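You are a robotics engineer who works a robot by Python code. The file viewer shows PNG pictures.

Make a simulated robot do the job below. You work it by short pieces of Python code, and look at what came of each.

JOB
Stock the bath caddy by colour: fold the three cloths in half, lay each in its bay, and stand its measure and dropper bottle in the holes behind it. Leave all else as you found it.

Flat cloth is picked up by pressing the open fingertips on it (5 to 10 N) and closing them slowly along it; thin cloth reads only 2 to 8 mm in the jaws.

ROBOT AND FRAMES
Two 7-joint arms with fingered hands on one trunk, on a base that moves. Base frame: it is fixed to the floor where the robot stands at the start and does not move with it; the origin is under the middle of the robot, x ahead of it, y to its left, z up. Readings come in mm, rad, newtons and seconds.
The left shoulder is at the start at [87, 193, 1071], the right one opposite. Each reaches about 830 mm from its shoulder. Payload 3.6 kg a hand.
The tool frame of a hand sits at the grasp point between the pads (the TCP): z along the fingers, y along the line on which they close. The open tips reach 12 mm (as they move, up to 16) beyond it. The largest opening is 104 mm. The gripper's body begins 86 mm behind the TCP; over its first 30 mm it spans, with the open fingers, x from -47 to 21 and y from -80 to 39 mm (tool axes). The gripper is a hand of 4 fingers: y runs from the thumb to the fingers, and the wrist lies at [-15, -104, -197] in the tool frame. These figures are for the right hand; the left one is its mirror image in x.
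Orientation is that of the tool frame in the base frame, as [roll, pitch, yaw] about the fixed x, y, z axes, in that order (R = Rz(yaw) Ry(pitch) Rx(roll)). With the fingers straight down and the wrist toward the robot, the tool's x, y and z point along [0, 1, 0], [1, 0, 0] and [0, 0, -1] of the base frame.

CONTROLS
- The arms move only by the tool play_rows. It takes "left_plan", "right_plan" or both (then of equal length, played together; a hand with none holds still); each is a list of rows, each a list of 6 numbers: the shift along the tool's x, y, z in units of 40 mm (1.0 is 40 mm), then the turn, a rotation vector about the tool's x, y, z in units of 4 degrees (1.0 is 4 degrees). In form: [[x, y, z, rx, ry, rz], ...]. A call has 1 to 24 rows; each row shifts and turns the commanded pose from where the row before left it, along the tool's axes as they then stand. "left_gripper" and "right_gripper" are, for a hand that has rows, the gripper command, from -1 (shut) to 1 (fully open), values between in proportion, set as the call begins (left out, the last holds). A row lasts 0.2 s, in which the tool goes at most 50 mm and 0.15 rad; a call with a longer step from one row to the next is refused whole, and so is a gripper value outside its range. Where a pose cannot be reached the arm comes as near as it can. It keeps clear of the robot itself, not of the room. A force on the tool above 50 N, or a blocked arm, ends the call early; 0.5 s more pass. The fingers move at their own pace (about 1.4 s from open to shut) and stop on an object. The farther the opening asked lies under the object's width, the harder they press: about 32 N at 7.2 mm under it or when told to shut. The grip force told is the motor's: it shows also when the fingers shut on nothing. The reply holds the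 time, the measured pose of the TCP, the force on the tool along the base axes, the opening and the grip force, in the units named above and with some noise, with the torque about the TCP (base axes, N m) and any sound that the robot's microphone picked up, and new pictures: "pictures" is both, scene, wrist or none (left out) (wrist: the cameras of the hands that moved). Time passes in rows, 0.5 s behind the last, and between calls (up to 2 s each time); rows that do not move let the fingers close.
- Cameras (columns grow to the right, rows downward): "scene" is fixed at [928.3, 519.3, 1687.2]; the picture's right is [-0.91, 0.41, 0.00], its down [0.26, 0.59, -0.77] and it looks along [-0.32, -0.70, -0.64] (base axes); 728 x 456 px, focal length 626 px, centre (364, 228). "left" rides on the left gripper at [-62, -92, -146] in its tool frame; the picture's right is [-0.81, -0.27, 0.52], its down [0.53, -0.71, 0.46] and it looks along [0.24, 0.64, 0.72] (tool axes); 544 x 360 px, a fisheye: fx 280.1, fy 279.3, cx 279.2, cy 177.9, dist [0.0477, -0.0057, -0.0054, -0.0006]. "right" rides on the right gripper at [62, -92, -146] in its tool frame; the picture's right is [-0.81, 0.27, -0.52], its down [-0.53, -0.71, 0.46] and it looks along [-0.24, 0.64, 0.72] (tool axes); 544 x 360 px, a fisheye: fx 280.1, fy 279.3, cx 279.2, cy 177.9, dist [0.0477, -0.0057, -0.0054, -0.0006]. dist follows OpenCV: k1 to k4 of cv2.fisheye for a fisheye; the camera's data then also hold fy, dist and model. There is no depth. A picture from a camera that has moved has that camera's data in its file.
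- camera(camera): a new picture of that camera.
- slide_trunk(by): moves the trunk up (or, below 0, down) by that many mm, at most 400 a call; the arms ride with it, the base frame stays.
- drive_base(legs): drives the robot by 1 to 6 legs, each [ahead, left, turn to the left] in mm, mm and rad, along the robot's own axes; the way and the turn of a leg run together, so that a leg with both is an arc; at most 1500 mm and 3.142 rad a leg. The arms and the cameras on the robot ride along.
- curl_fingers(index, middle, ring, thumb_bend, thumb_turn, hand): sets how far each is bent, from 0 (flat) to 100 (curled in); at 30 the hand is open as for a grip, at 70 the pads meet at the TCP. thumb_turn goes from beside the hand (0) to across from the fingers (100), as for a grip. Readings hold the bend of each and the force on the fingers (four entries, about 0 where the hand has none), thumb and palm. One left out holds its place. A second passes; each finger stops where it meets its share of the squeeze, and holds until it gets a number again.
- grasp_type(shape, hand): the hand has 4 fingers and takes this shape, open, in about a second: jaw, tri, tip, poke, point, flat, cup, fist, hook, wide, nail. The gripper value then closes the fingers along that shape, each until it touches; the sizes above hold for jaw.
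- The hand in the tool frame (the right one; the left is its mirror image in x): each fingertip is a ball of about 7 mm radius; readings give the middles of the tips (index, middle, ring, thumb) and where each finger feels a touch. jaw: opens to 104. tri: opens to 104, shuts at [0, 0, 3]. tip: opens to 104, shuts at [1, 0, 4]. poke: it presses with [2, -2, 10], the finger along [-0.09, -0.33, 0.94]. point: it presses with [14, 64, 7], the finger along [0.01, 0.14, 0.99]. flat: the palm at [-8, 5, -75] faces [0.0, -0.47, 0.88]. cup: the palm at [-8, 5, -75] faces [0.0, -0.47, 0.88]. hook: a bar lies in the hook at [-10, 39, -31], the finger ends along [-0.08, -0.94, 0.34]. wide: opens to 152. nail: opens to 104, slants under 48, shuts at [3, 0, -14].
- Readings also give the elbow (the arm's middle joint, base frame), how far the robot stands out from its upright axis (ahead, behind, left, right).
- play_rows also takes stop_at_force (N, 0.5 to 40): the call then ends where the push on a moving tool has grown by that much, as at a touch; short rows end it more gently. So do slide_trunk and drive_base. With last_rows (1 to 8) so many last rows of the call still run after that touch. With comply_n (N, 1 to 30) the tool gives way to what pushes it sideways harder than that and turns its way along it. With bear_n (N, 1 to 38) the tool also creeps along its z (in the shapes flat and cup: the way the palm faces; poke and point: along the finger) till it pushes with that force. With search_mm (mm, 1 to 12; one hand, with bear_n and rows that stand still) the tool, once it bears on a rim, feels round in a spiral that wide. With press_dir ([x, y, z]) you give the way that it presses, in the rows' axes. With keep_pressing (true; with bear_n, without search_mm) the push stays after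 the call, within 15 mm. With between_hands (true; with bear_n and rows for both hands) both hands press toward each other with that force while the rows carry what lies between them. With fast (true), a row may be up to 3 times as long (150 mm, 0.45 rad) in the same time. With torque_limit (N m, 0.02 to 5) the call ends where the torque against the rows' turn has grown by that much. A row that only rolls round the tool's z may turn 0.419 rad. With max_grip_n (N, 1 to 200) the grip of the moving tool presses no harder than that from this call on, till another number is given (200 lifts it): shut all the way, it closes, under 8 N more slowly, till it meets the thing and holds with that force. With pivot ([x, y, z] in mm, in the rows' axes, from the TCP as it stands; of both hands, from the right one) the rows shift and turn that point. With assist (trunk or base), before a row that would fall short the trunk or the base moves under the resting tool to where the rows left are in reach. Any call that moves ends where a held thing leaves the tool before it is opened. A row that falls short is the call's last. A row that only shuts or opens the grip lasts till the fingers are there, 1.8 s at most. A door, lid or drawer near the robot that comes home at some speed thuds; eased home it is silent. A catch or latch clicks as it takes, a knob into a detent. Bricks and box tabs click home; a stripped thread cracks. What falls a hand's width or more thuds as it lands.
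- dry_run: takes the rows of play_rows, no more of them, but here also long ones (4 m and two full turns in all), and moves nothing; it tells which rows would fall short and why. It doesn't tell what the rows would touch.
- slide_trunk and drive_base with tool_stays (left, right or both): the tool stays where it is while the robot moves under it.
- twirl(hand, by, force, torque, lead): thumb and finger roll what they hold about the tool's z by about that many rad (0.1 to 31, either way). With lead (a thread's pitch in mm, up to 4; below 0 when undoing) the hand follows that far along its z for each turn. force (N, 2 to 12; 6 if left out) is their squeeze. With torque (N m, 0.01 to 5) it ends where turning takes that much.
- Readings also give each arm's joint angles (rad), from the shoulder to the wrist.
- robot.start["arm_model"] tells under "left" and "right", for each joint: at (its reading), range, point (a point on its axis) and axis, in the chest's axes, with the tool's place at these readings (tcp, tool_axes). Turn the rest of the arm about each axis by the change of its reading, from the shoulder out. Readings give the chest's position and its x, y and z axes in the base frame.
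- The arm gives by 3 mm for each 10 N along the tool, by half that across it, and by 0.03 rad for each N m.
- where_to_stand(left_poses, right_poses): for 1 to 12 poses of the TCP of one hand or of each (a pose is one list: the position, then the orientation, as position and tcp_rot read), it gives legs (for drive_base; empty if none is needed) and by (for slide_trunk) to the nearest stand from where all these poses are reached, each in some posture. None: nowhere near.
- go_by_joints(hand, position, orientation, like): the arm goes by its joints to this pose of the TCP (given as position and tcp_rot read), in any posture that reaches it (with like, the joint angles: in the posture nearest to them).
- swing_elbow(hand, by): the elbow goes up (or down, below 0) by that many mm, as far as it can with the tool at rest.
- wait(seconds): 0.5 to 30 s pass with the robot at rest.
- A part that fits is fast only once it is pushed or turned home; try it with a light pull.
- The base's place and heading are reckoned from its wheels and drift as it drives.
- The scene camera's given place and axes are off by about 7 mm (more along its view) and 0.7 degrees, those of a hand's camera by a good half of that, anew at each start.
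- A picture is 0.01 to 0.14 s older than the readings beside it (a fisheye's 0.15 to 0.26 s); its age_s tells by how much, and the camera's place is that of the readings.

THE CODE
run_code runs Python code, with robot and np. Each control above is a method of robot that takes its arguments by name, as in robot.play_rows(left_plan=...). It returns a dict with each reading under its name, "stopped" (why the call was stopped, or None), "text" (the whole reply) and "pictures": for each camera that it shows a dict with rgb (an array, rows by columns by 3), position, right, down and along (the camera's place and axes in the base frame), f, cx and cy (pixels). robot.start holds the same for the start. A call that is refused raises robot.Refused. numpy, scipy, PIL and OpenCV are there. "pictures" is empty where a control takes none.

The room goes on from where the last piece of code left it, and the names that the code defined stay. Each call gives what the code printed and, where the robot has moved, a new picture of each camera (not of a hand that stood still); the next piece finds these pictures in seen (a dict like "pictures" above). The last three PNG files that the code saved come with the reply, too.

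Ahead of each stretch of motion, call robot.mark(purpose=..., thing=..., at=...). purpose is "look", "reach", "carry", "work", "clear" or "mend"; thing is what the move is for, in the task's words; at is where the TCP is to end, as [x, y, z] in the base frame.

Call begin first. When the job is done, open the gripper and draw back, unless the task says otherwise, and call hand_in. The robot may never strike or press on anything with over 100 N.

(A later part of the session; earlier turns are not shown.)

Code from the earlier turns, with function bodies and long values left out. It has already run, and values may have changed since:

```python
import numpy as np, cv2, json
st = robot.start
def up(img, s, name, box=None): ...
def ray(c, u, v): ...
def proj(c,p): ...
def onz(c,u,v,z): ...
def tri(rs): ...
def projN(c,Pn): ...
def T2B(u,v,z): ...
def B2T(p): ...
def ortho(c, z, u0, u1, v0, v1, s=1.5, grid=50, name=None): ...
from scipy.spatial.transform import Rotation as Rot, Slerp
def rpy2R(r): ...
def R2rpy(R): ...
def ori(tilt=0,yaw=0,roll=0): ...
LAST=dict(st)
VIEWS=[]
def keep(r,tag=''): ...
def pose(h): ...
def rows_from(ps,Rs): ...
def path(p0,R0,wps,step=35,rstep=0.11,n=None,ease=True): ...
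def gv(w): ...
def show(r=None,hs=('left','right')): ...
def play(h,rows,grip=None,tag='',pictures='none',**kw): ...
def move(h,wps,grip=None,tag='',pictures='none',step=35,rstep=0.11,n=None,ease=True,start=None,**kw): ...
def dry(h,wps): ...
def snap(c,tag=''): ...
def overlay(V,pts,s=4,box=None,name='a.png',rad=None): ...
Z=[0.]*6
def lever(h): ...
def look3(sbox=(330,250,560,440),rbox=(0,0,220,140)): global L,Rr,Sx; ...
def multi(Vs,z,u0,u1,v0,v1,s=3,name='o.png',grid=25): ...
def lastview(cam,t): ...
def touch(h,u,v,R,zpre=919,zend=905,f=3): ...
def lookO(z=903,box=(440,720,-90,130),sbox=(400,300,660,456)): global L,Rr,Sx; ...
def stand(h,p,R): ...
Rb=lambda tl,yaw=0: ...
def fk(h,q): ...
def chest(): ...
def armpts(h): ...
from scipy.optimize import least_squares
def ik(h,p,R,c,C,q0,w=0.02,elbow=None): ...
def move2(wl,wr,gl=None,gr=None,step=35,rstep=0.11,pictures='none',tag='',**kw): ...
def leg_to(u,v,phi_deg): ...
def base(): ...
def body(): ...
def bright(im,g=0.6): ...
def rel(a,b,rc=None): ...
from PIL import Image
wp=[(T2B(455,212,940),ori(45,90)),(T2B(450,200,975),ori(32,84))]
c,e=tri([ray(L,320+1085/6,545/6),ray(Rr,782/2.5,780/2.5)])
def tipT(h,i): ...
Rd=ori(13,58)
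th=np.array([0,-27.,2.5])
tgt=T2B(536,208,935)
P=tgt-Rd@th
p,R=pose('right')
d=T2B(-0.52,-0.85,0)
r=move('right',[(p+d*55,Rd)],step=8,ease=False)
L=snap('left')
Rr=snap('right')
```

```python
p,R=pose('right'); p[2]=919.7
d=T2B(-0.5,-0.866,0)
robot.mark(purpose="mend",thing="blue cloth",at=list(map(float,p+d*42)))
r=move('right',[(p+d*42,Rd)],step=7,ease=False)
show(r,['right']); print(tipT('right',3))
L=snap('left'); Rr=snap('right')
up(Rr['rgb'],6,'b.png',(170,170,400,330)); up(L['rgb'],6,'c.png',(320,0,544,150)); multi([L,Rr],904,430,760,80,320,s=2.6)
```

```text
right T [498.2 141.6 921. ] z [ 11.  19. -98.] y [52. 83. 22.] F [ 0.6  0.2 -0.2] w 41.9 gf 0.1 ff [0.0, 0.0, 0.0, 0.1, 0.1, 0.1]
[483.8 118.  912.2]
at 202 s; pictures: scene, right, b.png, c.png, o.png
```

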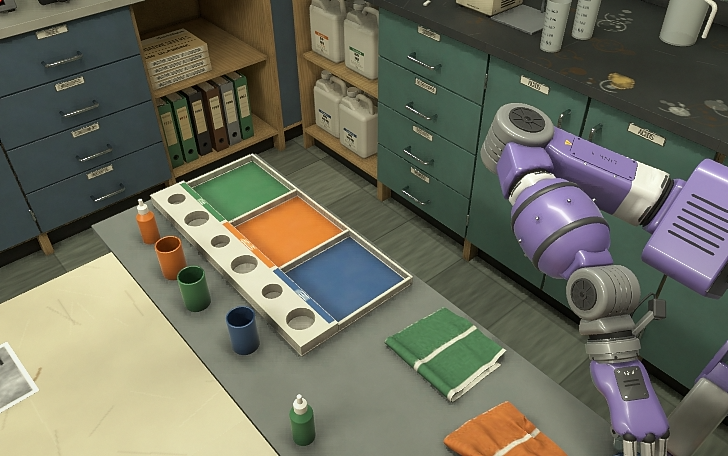

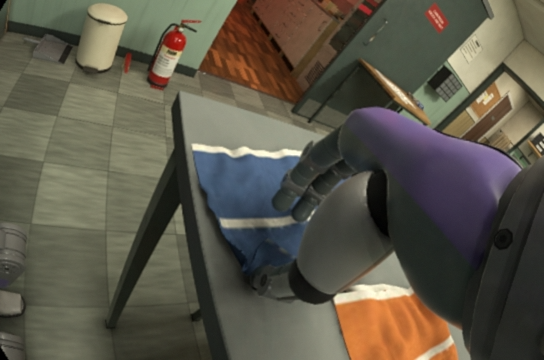

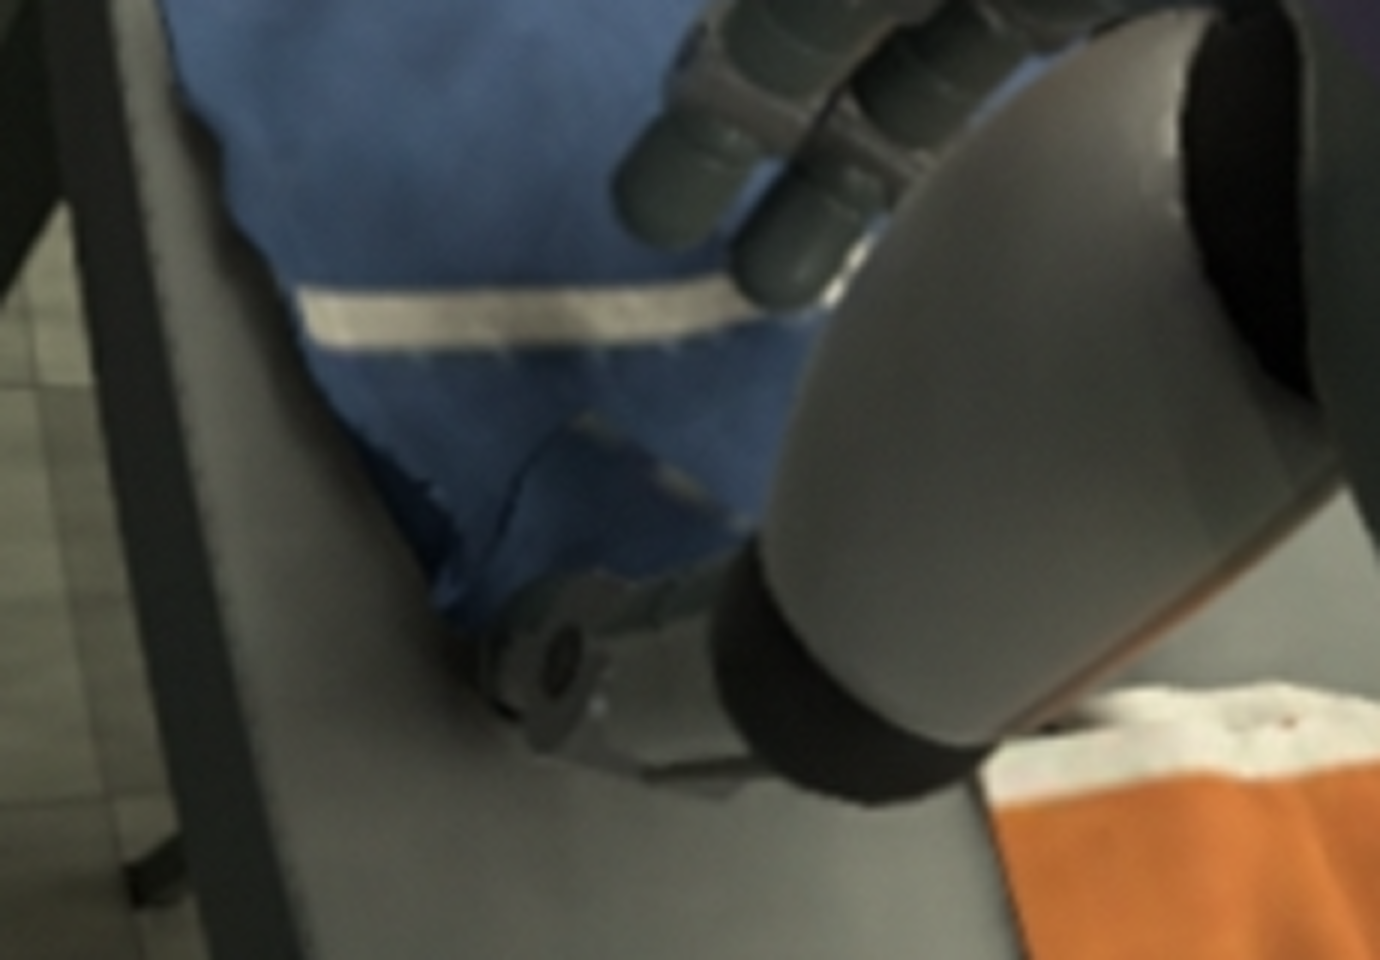

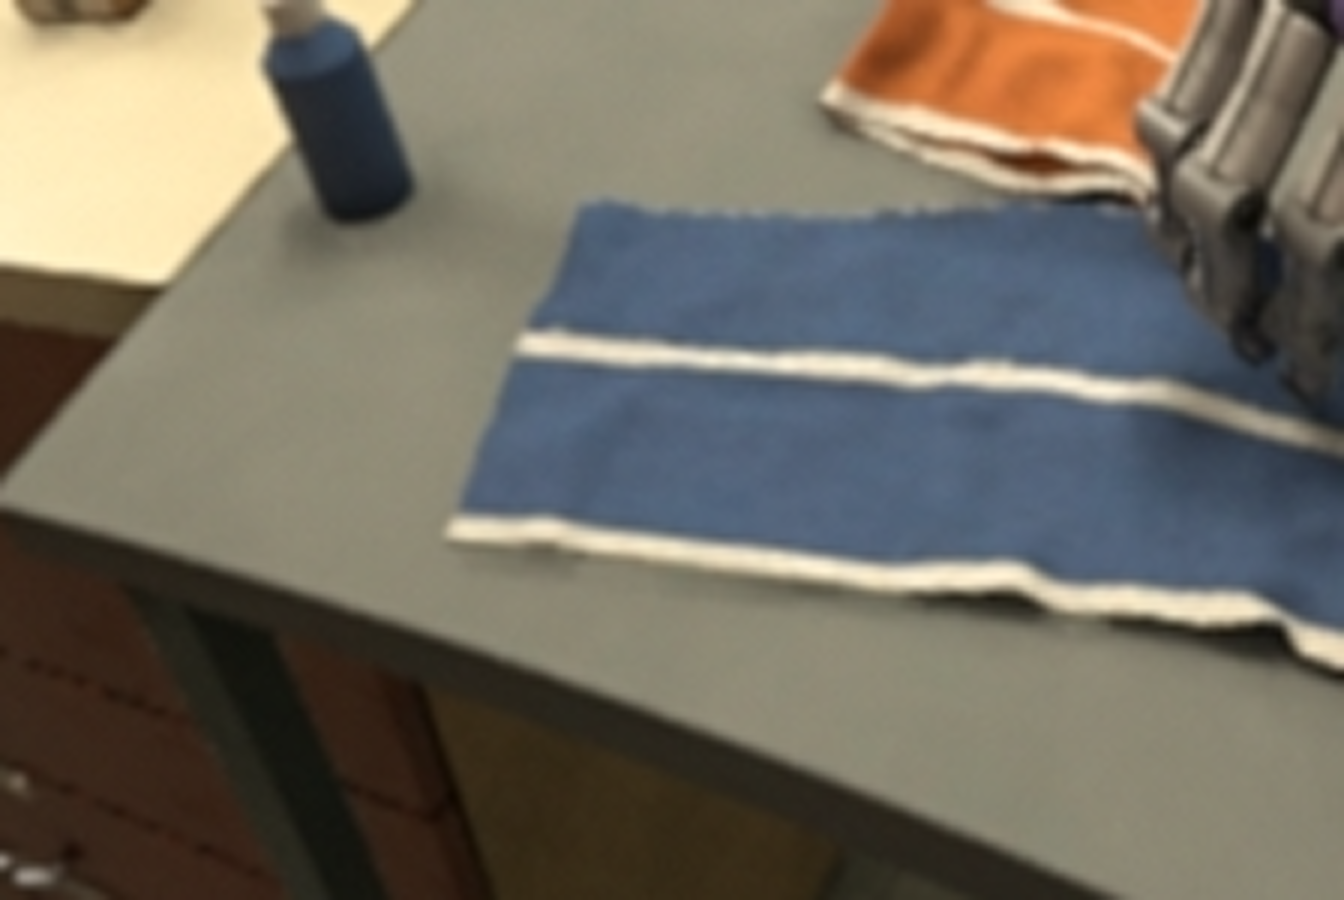

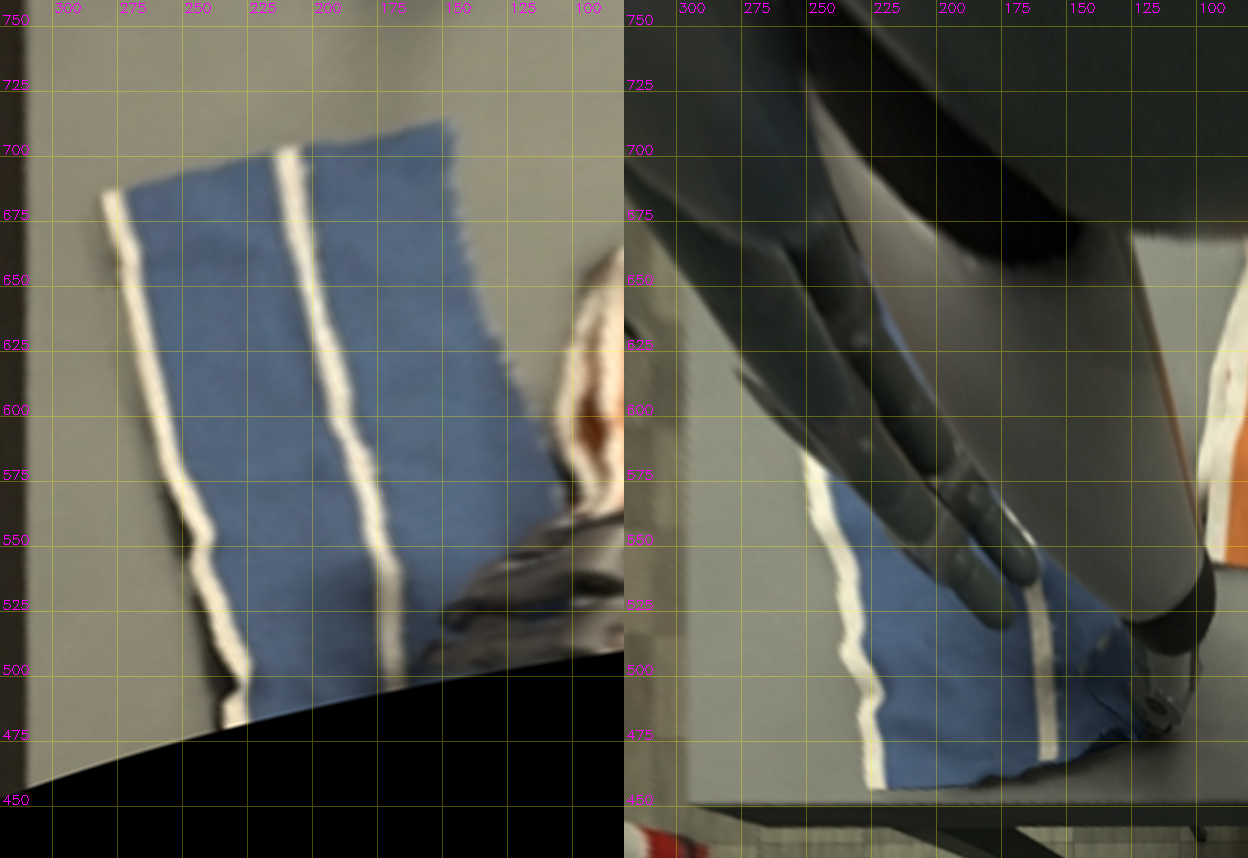

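```python
Rs=ori(-8,66)
idx=np.array([5.2,27.1,3.2])
P=T2B(506,166,912.5)-Rs@idx
print(B2T(P),dry('right',[(P,Rs),(P+T2B(-20,-55,0),Rs)]).split('\n')[0])
robot.mark(purpose="mend",thing="blue cloth",at=list(map(float,P)))
p,R=pose('right')
r=move('right',[((p+P)/2+np.array([0,0,3.]),ori(3,62)),(P,Rs)],step=8,rstep=0.08)
show(r,['right']); print([tipT('right',i) for i in range(4)])
L=snap('left'); Rr=snap('right')
up(Rr['rgb'],6,'b.png',(170,170,400,330)); multi([L,Rr],904,430,760,60,320,s=2.6)
```

```text
[500.  139.8 919.4] every row is in reach
right T [500.4 141.2 918.3] z [ -5. -13. -99.] y [ 40.  90. -14.] F [-1.5  0.6 -0.4] w 40.7 gf 0.0 ff [0.0, 0.0, 0.0, 0.0, 0.1, 0.0]
[array([506.4, 167.5, 911.4]), array([521.1, 161.2, 911.3]), array([537. , 153.9, 915.1]), array([489. , 115.6, 918.3])]
at 204 s; pictures: scene, right, b.png, o.png
```

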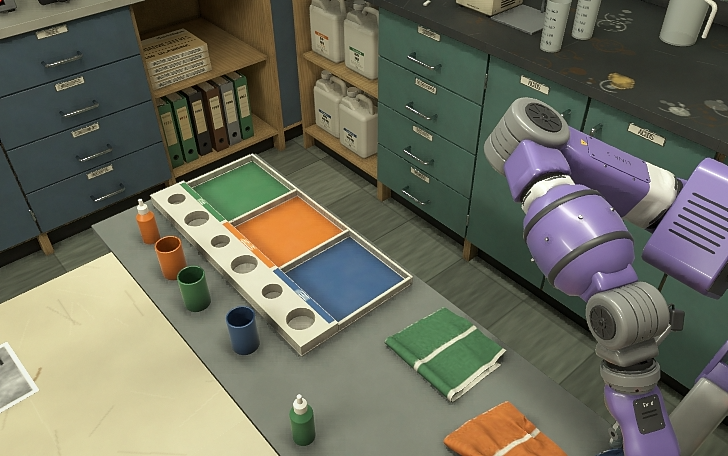

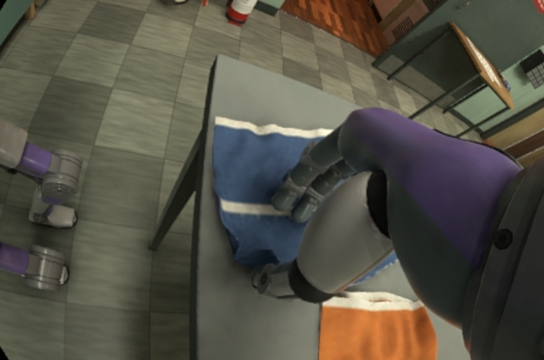

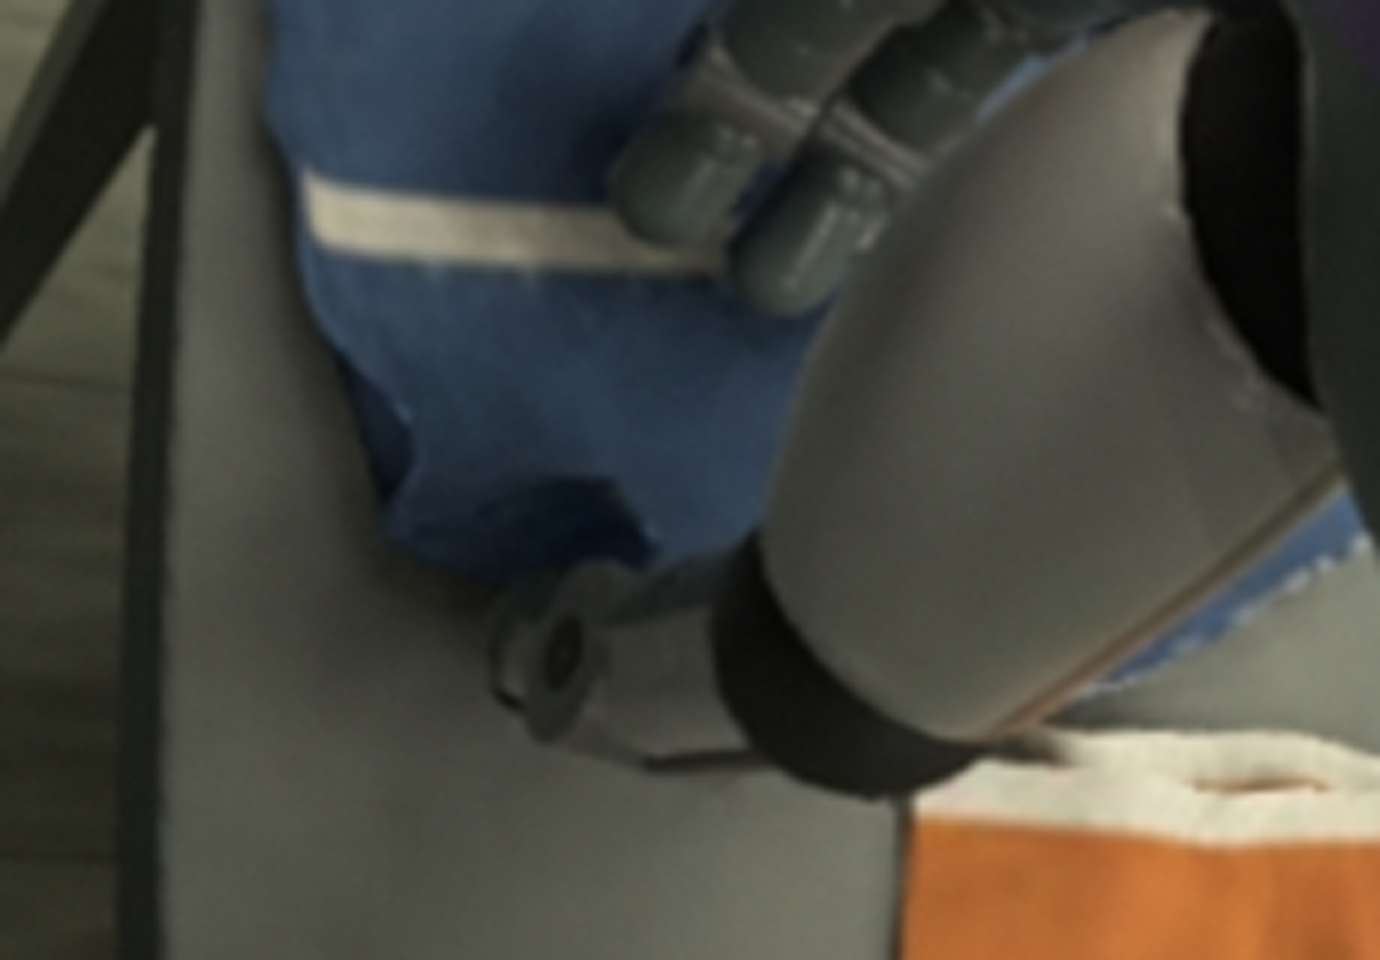

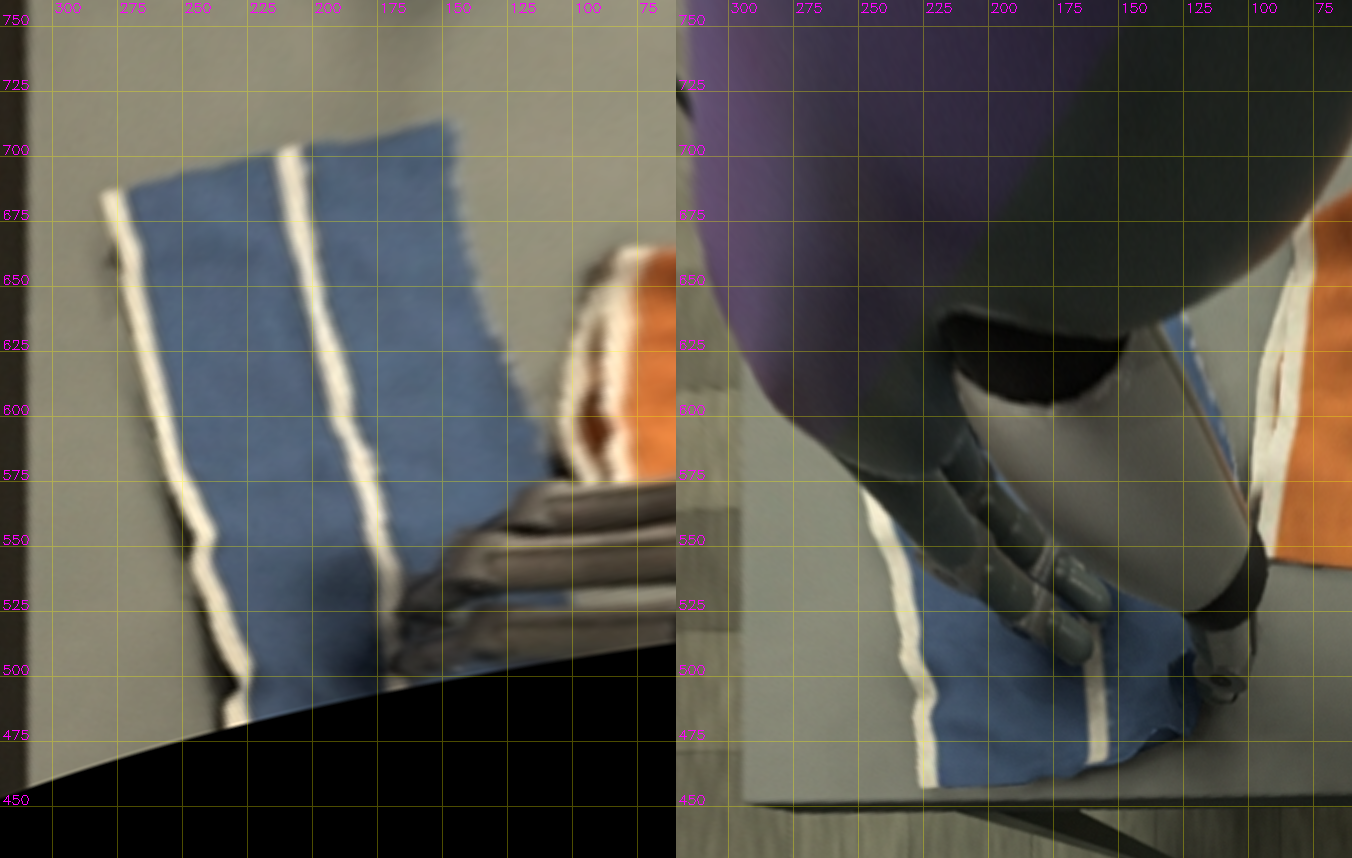

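```python
p,R=pose('right'); p[2]=918.6
robot.mark(purpose="mend",thing="blue cloth",at=list(map(float,p+T2B(-20,-75,50))))
r=move('right',[(p+T2B(-16,-62,0),Rs)],step=9,ease=False)
r=move('right',[(p+T2B(-20,-78,25),Rs),(p+T2B(-20,-85,70),ori(-8,55))],step=20)
show(r,['right']); print([tipT('right',i) for i in range(4)])
L=snap('left'); Rr=snap('right')
up(Rr['rgb'],5,'b.png',(140,100,400,330)); multi([L,Rr],903,430,760,60,320,s=2.6)
```

```text
right T [480.7  56.8 988.8] z [ -8. -11. -99.] y [ 57.  81. -14.] F [-0.4  0.1 -0.3] w 40.7 gf 0.0 ff [0.0, 0.0, 0.1, 0.0, 0.0, 0.1]
[array([491.5,  81.5, 982. ]), array([504.8,  72.6, 981.7]), array([519. ,  62.4, 985.4]), array([464.6,  33.8, 988.8])]
at 208 s; pictures: scene, right, b.png, o.png
```

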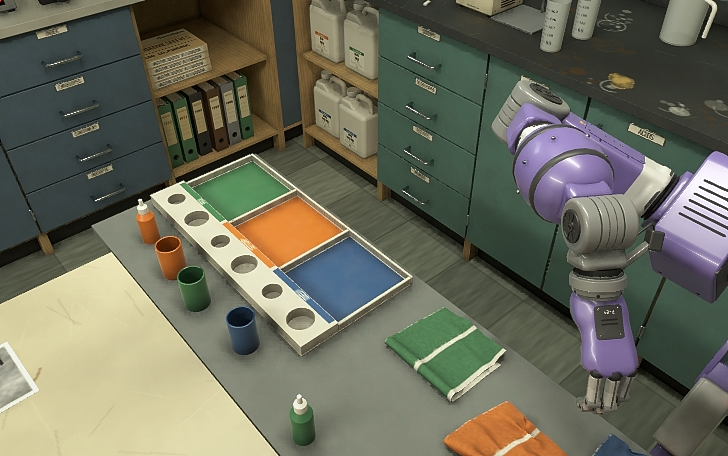

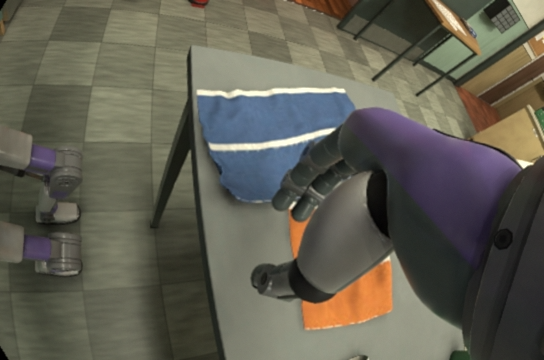

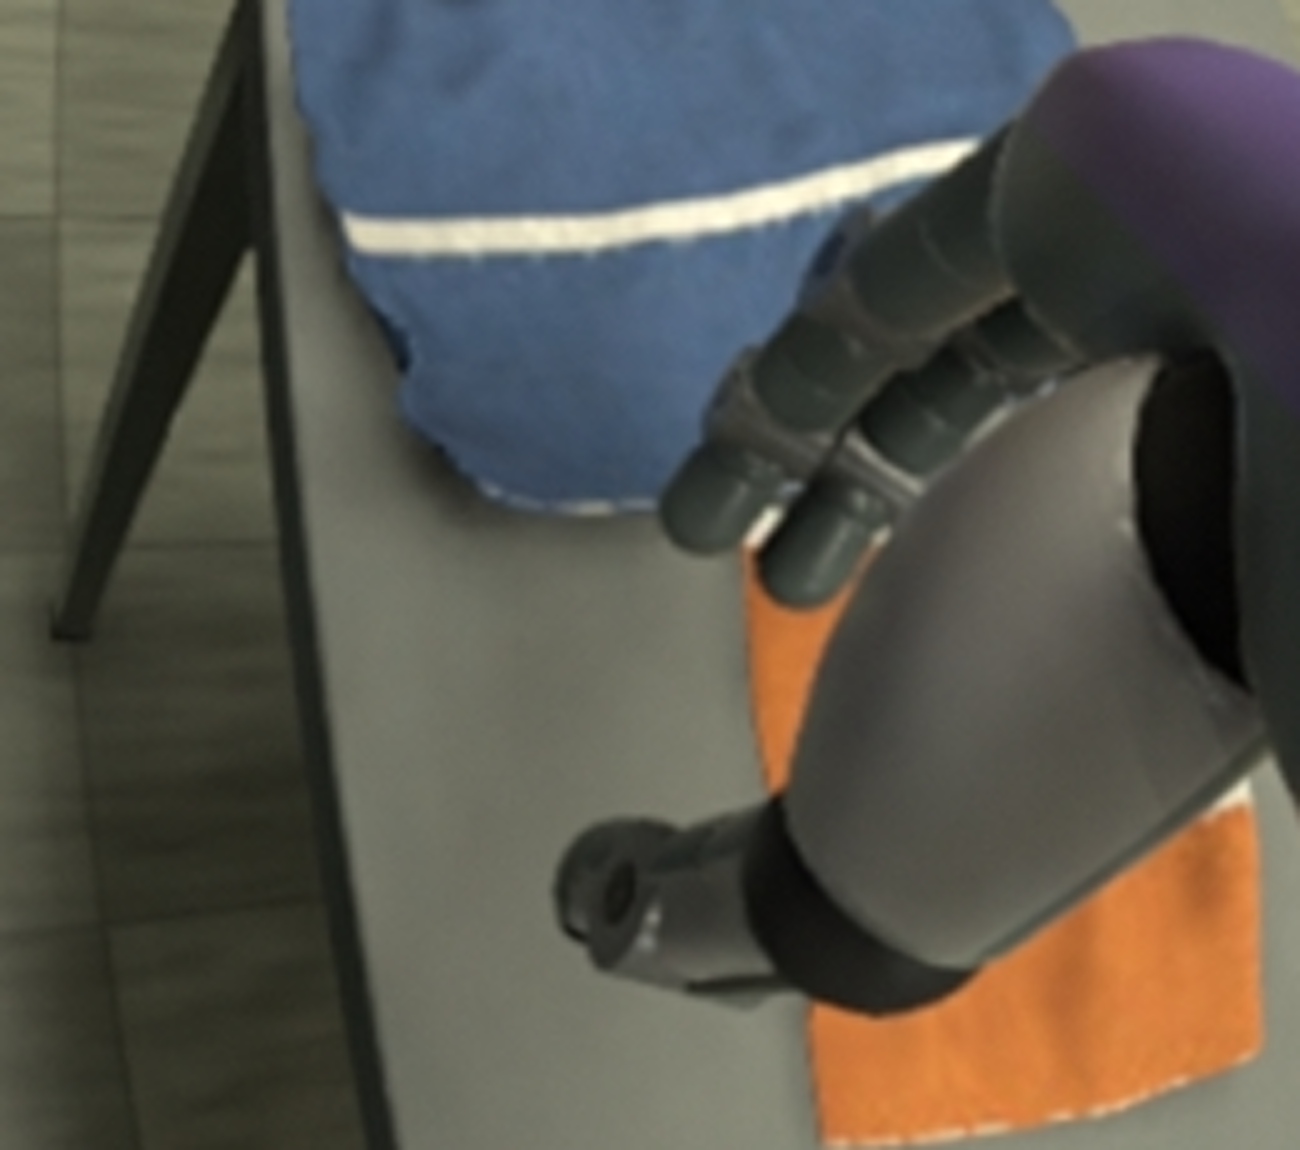

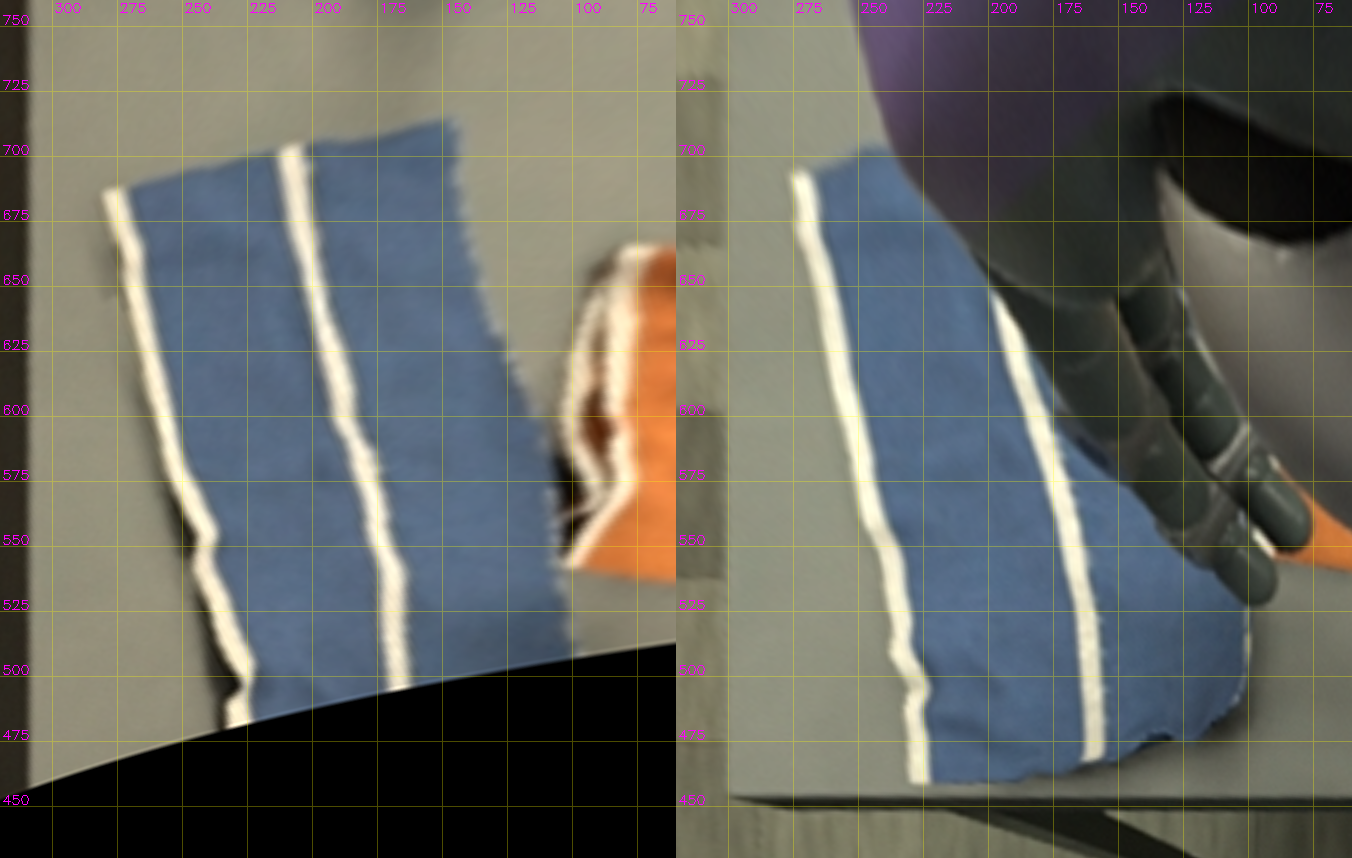

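```python
RV=[v for v in VIEWS if v['cam']=='right']
print([(i,round(v['clock'],1)) for i,v in enumerate(RV)][-8:])
A=[v for v in RV if abs(v['clock']-204)<1.2][-1]; Bv=Rr
C_=[v for v in RV if abs(v['clock']-202)<0.9][-1]
ims=[]
for V in (C_,A,Bv):
    ims.append(ortho(V,903,440,530,85,245,s=7,grid=10))
Image.fromarray(np.vstack(ims)).save('o.png')
for V in (C_,A,Bv): print(B2T(np.array(V['position'])))
```

```text
[(32, 186.4), (33, 190.0), (34, 193.5), (35, 196.2), (36, 200.3), (37, 201.9), (38, 203.9), (39, 207.5)]
[ 381.6   71.5 1044.6]
[ 415.6  101.9 1076.1]
[ 388.8   33.8 1146.1]
at 208 s; pictures: o.png
```

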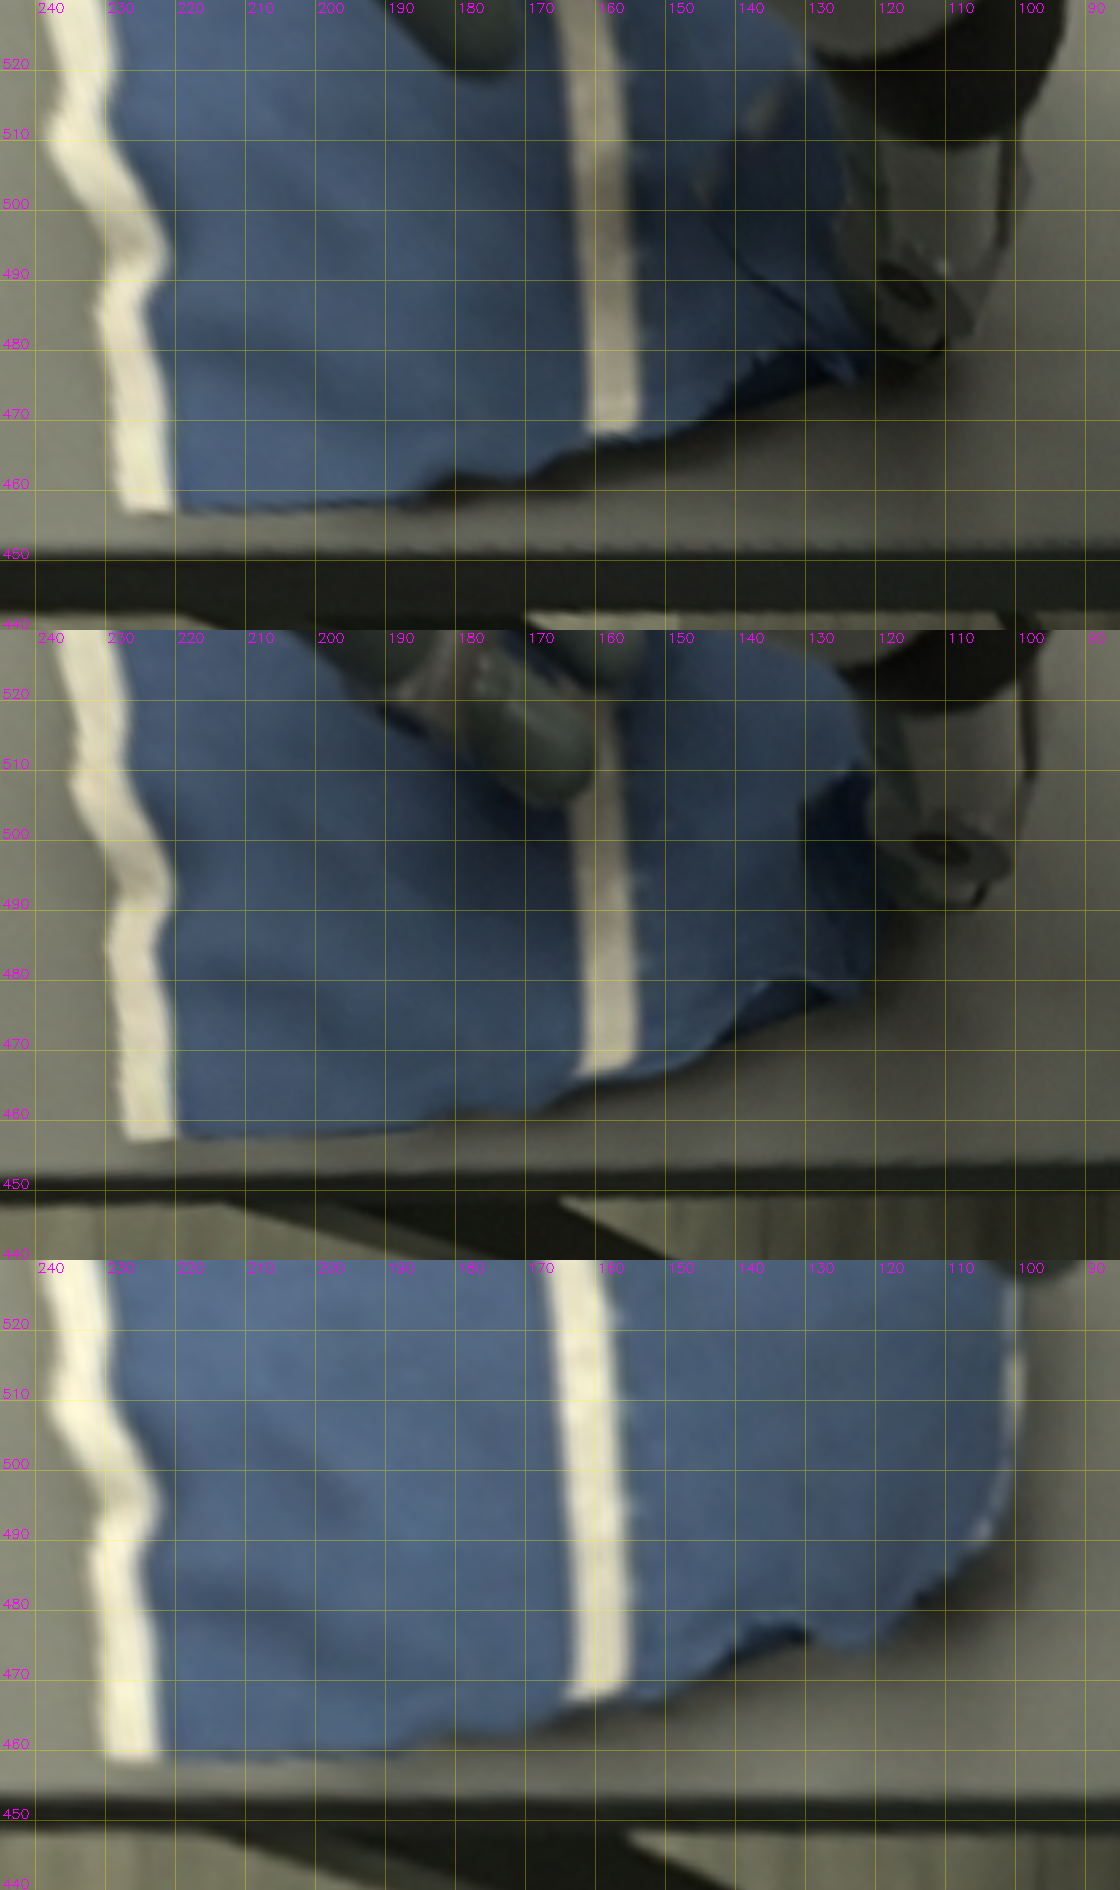

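```python
print(st['arm_model']['right']['range']); print(st['arm_model']['left']['range'])
print(LAST['right_joint angles'],LAST['left_joint angles'],B2T(np.array(LAST['right_elbow'])),B2T(np.array(LAST['left_elbow'])))
print(base())
c,C=chest(); print(B2T(c),np.round(C,2))
print(st['arm_model']['right']['at'])
off=T2B(8,473,0)
q0=np.array(LAST['right_joint angles'])
def jpath(h,qa,qb,n=10):
    for s in np.linspace(0,1,n+1):
        t,A,pts=fk(h,qa+(qb-qa)*s); print('%.1f'%s,'tcp',np.round(B2T(c+C@t)),'z',np.round(B2T(C@A[:,2]),2),'wr',np.round(B2T(c+C@pts[5])),'el',np.round(B2T(c+C@pts[3])))
for tg in [(T2B(540,-200,1060)+off,ori(0,30))]:
    qn=q0.copy(); qn[0]+=np.pi; qn[1]=np.pi-qn[1]; qn[2]-=np.pi
    q,e,el=ik('right',tg[0],tg[1],c,C,qn); print(np.round(q,2),e,B2T(el))
    jpath('right',q0,q)
```

```text
[[-1.15192, 2.96706], [-0.40143, 2.56563], [-2.56563, 2.56563], [0.03491, 2.51327], [-2.86234, 2.86234], [-2.00713, 2.00713], [-3.00197, 3.00197]]
[[-1.15192, 2.96706], [-0.40143, 2.56563], [-2.56563, 2.56563], [0.03491, 2.51327], [-2.86234, 2.86234], [-2.00713, 2.00713], [-3.00197, 3.00197]]
[-0.023, 1.936, 1.002, 2.311, 1.991, -1.112, 0.073] [2.154, 1.274, -0.916, 1.922, 1.646, -1.541, 0.234] [ 280.2 -245.8 1168.9] [ 296.6  714.2 1088.8]
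(array([ 96.3, 228.2]), 0.3)
[ 167.9  229.  1082.5] [[ 0.8 -0.3  0.5]
 [ 0.2  1.   0.2]
 [-0.6  0.   0.8]]
[1.44164, 1.80886, -0.00524, 2.20767, -1.26589, 1.58703, -2.52602]
[ 3.   0.5 -1.8  2.   1.7 -1.1  1.1] 0.0002093691140014797 [ 395.4  -72.4 1276.9]
0.0 tcp [479.  58. 988.] z [-0.1 -0.1 -1. ] wr [ 449.  -14. 1198.] el [ 278. -246. 1172.]
0.1 tcp [ 495.   19. 1003.] z [-0.1  0.  -1. ] wr [ 440.  -68. 1201.] el [ 235. -264. 1146.]
0.2 tcp [ 507.    1. 1011.] z [-0.1  0.2 -1. ] wr [ 435. -109. 1192.] el [ 214. -274. 1104.]
0.3 tcp [ 521.    8. 1017.] z [-0.   0.4 -0.9] wr [ 441. -128. 1176.] el [ 220. -275. 1059.]
0.4 tcp [ 536.   40. 1027.] z [-0.1  0.6 -0.8] wr [ 460. -121. 1163.] el [ 252. -266. 1025.]
0.5 tcp [ 546.   91. 1043.] z [-0.1  0.6 -0.8] wr [ 486.  -87. 1164.] el [ 301. -249. 1011.]
0.6 tcp [ 545.  153. 1061.] z [-0.2  0.6 -0.8] wr [ 506.  -32. 1181.] el [ 355. -223. 1025.]
0.7 tcp [ 535.  214. 1073.] z [-0.3  0.5 -0.8] wr [ 512.   36. 1208.] el [ 401. -191. 1067.]
0.8 tcp [ 523.  260. 1072.] z [-0.2  0.4 -0.9] wr [ 501.  106. 1233.] el [ 427. -154. 1130.]
0.9 tcp [ 524.  283. 1062.] z [-0.2  0.2 -1. ] wr [ 482.  167. 1249.] el [ 426. -114. 1204.]
1.0 tcp [ 548.  273. 1060.] z [ 0. -0. -1.] wr [ 465.  208. 1257.] el [ 395.  -72. 1277.]
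at 208 s; pictures: none, as the robot has not moved
```

```python
def chest_at(u,v,dz=0):
    c,C=chest(); b,_=base(); return c+T2B(u-b[0],v-b[1],dz),C
def ikm(h,p,R,c,C,q0,w=0.02):
    m=st['arm_model'][h]; rg=np.array(m['range'])
    def f(q):
        t,A,pts=fk(h,q); mg=np.minimum(q-rg[:,0],rg[:,1]-q)
        return np.concatenate([(c+C@t-p)/3, Rot.from_matrix((C@A).T@R).as_rotvec()*60, w*(q-q0), 0.6*np.maximum(0,0.5-mg)])
    s=least_squares(f,np.clip(q0,rg[:,0]+1e-3,rg[:,1]-1e-3),bounds=(rg[:,0],rg[:,1]))
    t,A,pts=fk(h,s.x); mg=np.minimum(s.x-rg[:,0],rg[:,1]-s.x)
    return s.x,np.linalg.norm(c+C@t-p),c+C@pts[3],mg
def seq(h,poses,cc,q0):
    q=np.array(q0,float)
    for nm,p,R in poses:
        q,e,el,mg=ikm(h,p,R,cc[0],cc[1],q); print('%-10s'%nm,np.round(q,2).tolist(),'err %.1f'%e,'el',np.round(B2T(el)),'min margin %.2f j%d'%(mg.min(),mg.argmin()+1))
    return q
np.set_printoptions(precision=2,suppress=True)
S1=chest_at(88,-245)
qnat=np.array([2.3,0.9,-1.2,2.0,1.7,-1.4,0.6])
print('right S1 green')
seq('right',[('park',T2B(540,-200,1060),ori(0,30)),('pick',T2B(595,-150,914),ori(1.5,0)),('lift',T2B(560,-170,1080),ori(0,0)),('lay0',T2B(478,-712,1040),ori(-3,0)),('lay2',T2B(580,-712,930),ori(-28,0))],S1,qnat)
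print('left S1 blue')
seq('left',[('edge',T2B(470,143,914),ori(3,12)),('mid',T2B(585,175,1020),ori(-10,12)),('end',T2B(690,195,922),ori(-22,12)),('pick',T2B(585,180,914),ori(1.5,12)),('lay0',T2B(478,-381,1040),ori(-3,0)),('lay2',T2B(580,-381,930),ori(-28,0))],S1,LAST['left_joint angles'])
S2=chest_at(105,-500)
print('left S2')
seq('left',[('lay0',T2B(478,-381,1040),ori(-3,0)),('lay2',T2B(580,-381,930),ori(-28,0)),('pickO',T2B(655,25,914),ori(1.5,0)),('lay0',T2B(478,-546,1040),ori(-3,0)),('lay2',T2B(580,-546,930),ori(-28,0))],S2,LAST['left_joint angles'])
```

```text
right S1 green
park       [2.49, 0.44, -1.28, 1.98, 1.45, -1.53, 1.07] err 0.0 el [ 455. -542. 1172.] min margin 0.48 j1
pick       [2.42, 0.15, -1.7, 1.83, 1.12, -1.51, 1.73] err 0.0 el [ 481. -452. 1145.] min margin 0.50 j6
lift       [2.68, 0.2, -1.43, 1.76, 1.46, -1.71, 1.54] err 0.0 el [ 447. -470. 1227.] min margin 0.29 j1
lay0       [2.08, 1.78, -0.92, 1.91, 1.69, -1.51, 0.17] err 0.0 el [ 137. -747. 1092.] min margin 0.49 j6
lay2       [2.49, 1.27, -1.73, 1.36, 1.62, -1.58, 0.09] err 0.0 el [ 295. -725. 1105.] min margin 0.43 j6
left S1 blue
edge       [2.11, 1.93, -1.38, 2.45, 1.2, -1.13, 0.82] err 0.0 el [  91.  250. 1082.] min margin 0.07 j4
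mid        [2.49, 1.35, -1.43, 1.71, 1.45, -1.61, 0.54] err 0.0 el [ 264.  247. 1106.] min margin 0.40 j6
end        [2.28, 0.94, -1.5, 0.98, 1.48, -1.49, 0.24] err 0.0 el [ 380.  185. 1097.] min margin 0.52 j6
pick       [2.25, 1.57, -1.53, 1.99, 1.21, -1.14, 0.69] err 0.0 el [ 201.  261. 1075.] min margin 0.52 j4
lay0       [2.7, -0.01, -1.44, 1.82, 1.55, -1.71, 1.82] err 0.0 el [ 441.  -82. 1234.] min margin 0.26 j1
lay2       [2.43, -0.06, -1.65, 1.26, 1.69, -1.52, 1.3] err 0.0 el [ 476.  -96. 1148.] min margin 0.35 j2
left S2
lay0       [2.64, 0.88, -1.29, 2.43, 1.66, -1.75, 1.55] err 0.0 el [ 385.  -84. 1179.] min margin 0.08 j4
lay2       [2.47, 0.73, -1.69, 1.88, 1.67, -1.51, 1.13] err 0.0 el [ 432. -118. 1143.] min margin 0.49 j6
pickO      [2.39, 1.44, -1.71, 1.4, 1.62, -0.99, -0.05] err 0.0 el [ 260.   -1. 1083.] min margin 0.58 j1
lay0       [2.7, 0.27, -1.4, 2.13, 1.61, -1.73, 1.86] err 0.0 el [ 455. -250. 1233.] min margin 0.26 j1
lay2       [2.45, 0.25, -1.66, 1.62, 1.69, -1.51, 1.36] err 0.0 el [ 490. -256. 1154.] min margin 0.50 j6
at 208 s; pictures: none, as the robot has not moved
```

```python
Pp=T2B(566,268,1060); Rp=ori(0,30)
robot.mark(purpose="reach",thing="green cloth",at=list(map(float,Pp)))
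r=keep(robot.go_by_joints(hand='right',position=list(map(float,Pp)),orientation=list(map(float,R2rpy(Rp))),like=[2.49,0.44,-1.28,1.98,1.45,-1.53,1.07]))
show(r); print(LAST['right_joint angles'])
if not r['stopped']:
    robot.mark(purpose="reach",thing="blue cloth",at=list(map(float,T2B(554,50,1059))))
    r=keep(robot.drive_base(legs=[leg_to(70,-245,0)])); show(r); print(base())
L=snap('left'); Rr=snap('right'); Sx=snap('scene')
up(L['rgb'],2.5,'c.png'); up(Rr['rgb'],2.5,'b.png'); multi([L,Rr],903,430,760,-260,320,s=1.4)
```

```text
left T [ 580.18  522.94 1059.1 ] z [   0.   -0. -100.] y [ 91. -42.   0.] F [0.28 0.23 0.2 ] w 69.0 gf 0.0 ff [0.0, 0.0, 0.0, 0.0, 0.1, 0.0]
right T [ 565.91  267.16 1060.7 ] z [  -0.   -0. -100.] y [87. 50. -0.] F [-0.28 -0.23 -0.6 ] w 40.7 gf 0.1 ff [0.0, 0.0, 0.0, 0.0, 0.0, 0.0]
[2.44, 0.435, -1.241, 1.936, 1.419, -1.548, 1.005]
left T [ 552.82   23.03 1058.8 ] z [   0.   -0. -100.] y [ 90. -44.   0.] F [-0.3  0.4 -0.2] w 69.0 gf 0.0 ff [0.1, 0.0, 0.1, 0.0, 0.0, 0.1]
right T [ 532.31 -232.67 1060.8 ] z [  -0.    0. -100.] y [88. 48. -0.] F [-0.4   1.47  0.9 ] w 40.7 gf 0.1 ff [0.0, 0.1, 0.0, 0.0, 0.0, 0.0]
(array([  68.13, -262.92]), -1.1)
at 217 s; pictures: scene, right, left, c.png, b.png, o.png
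```

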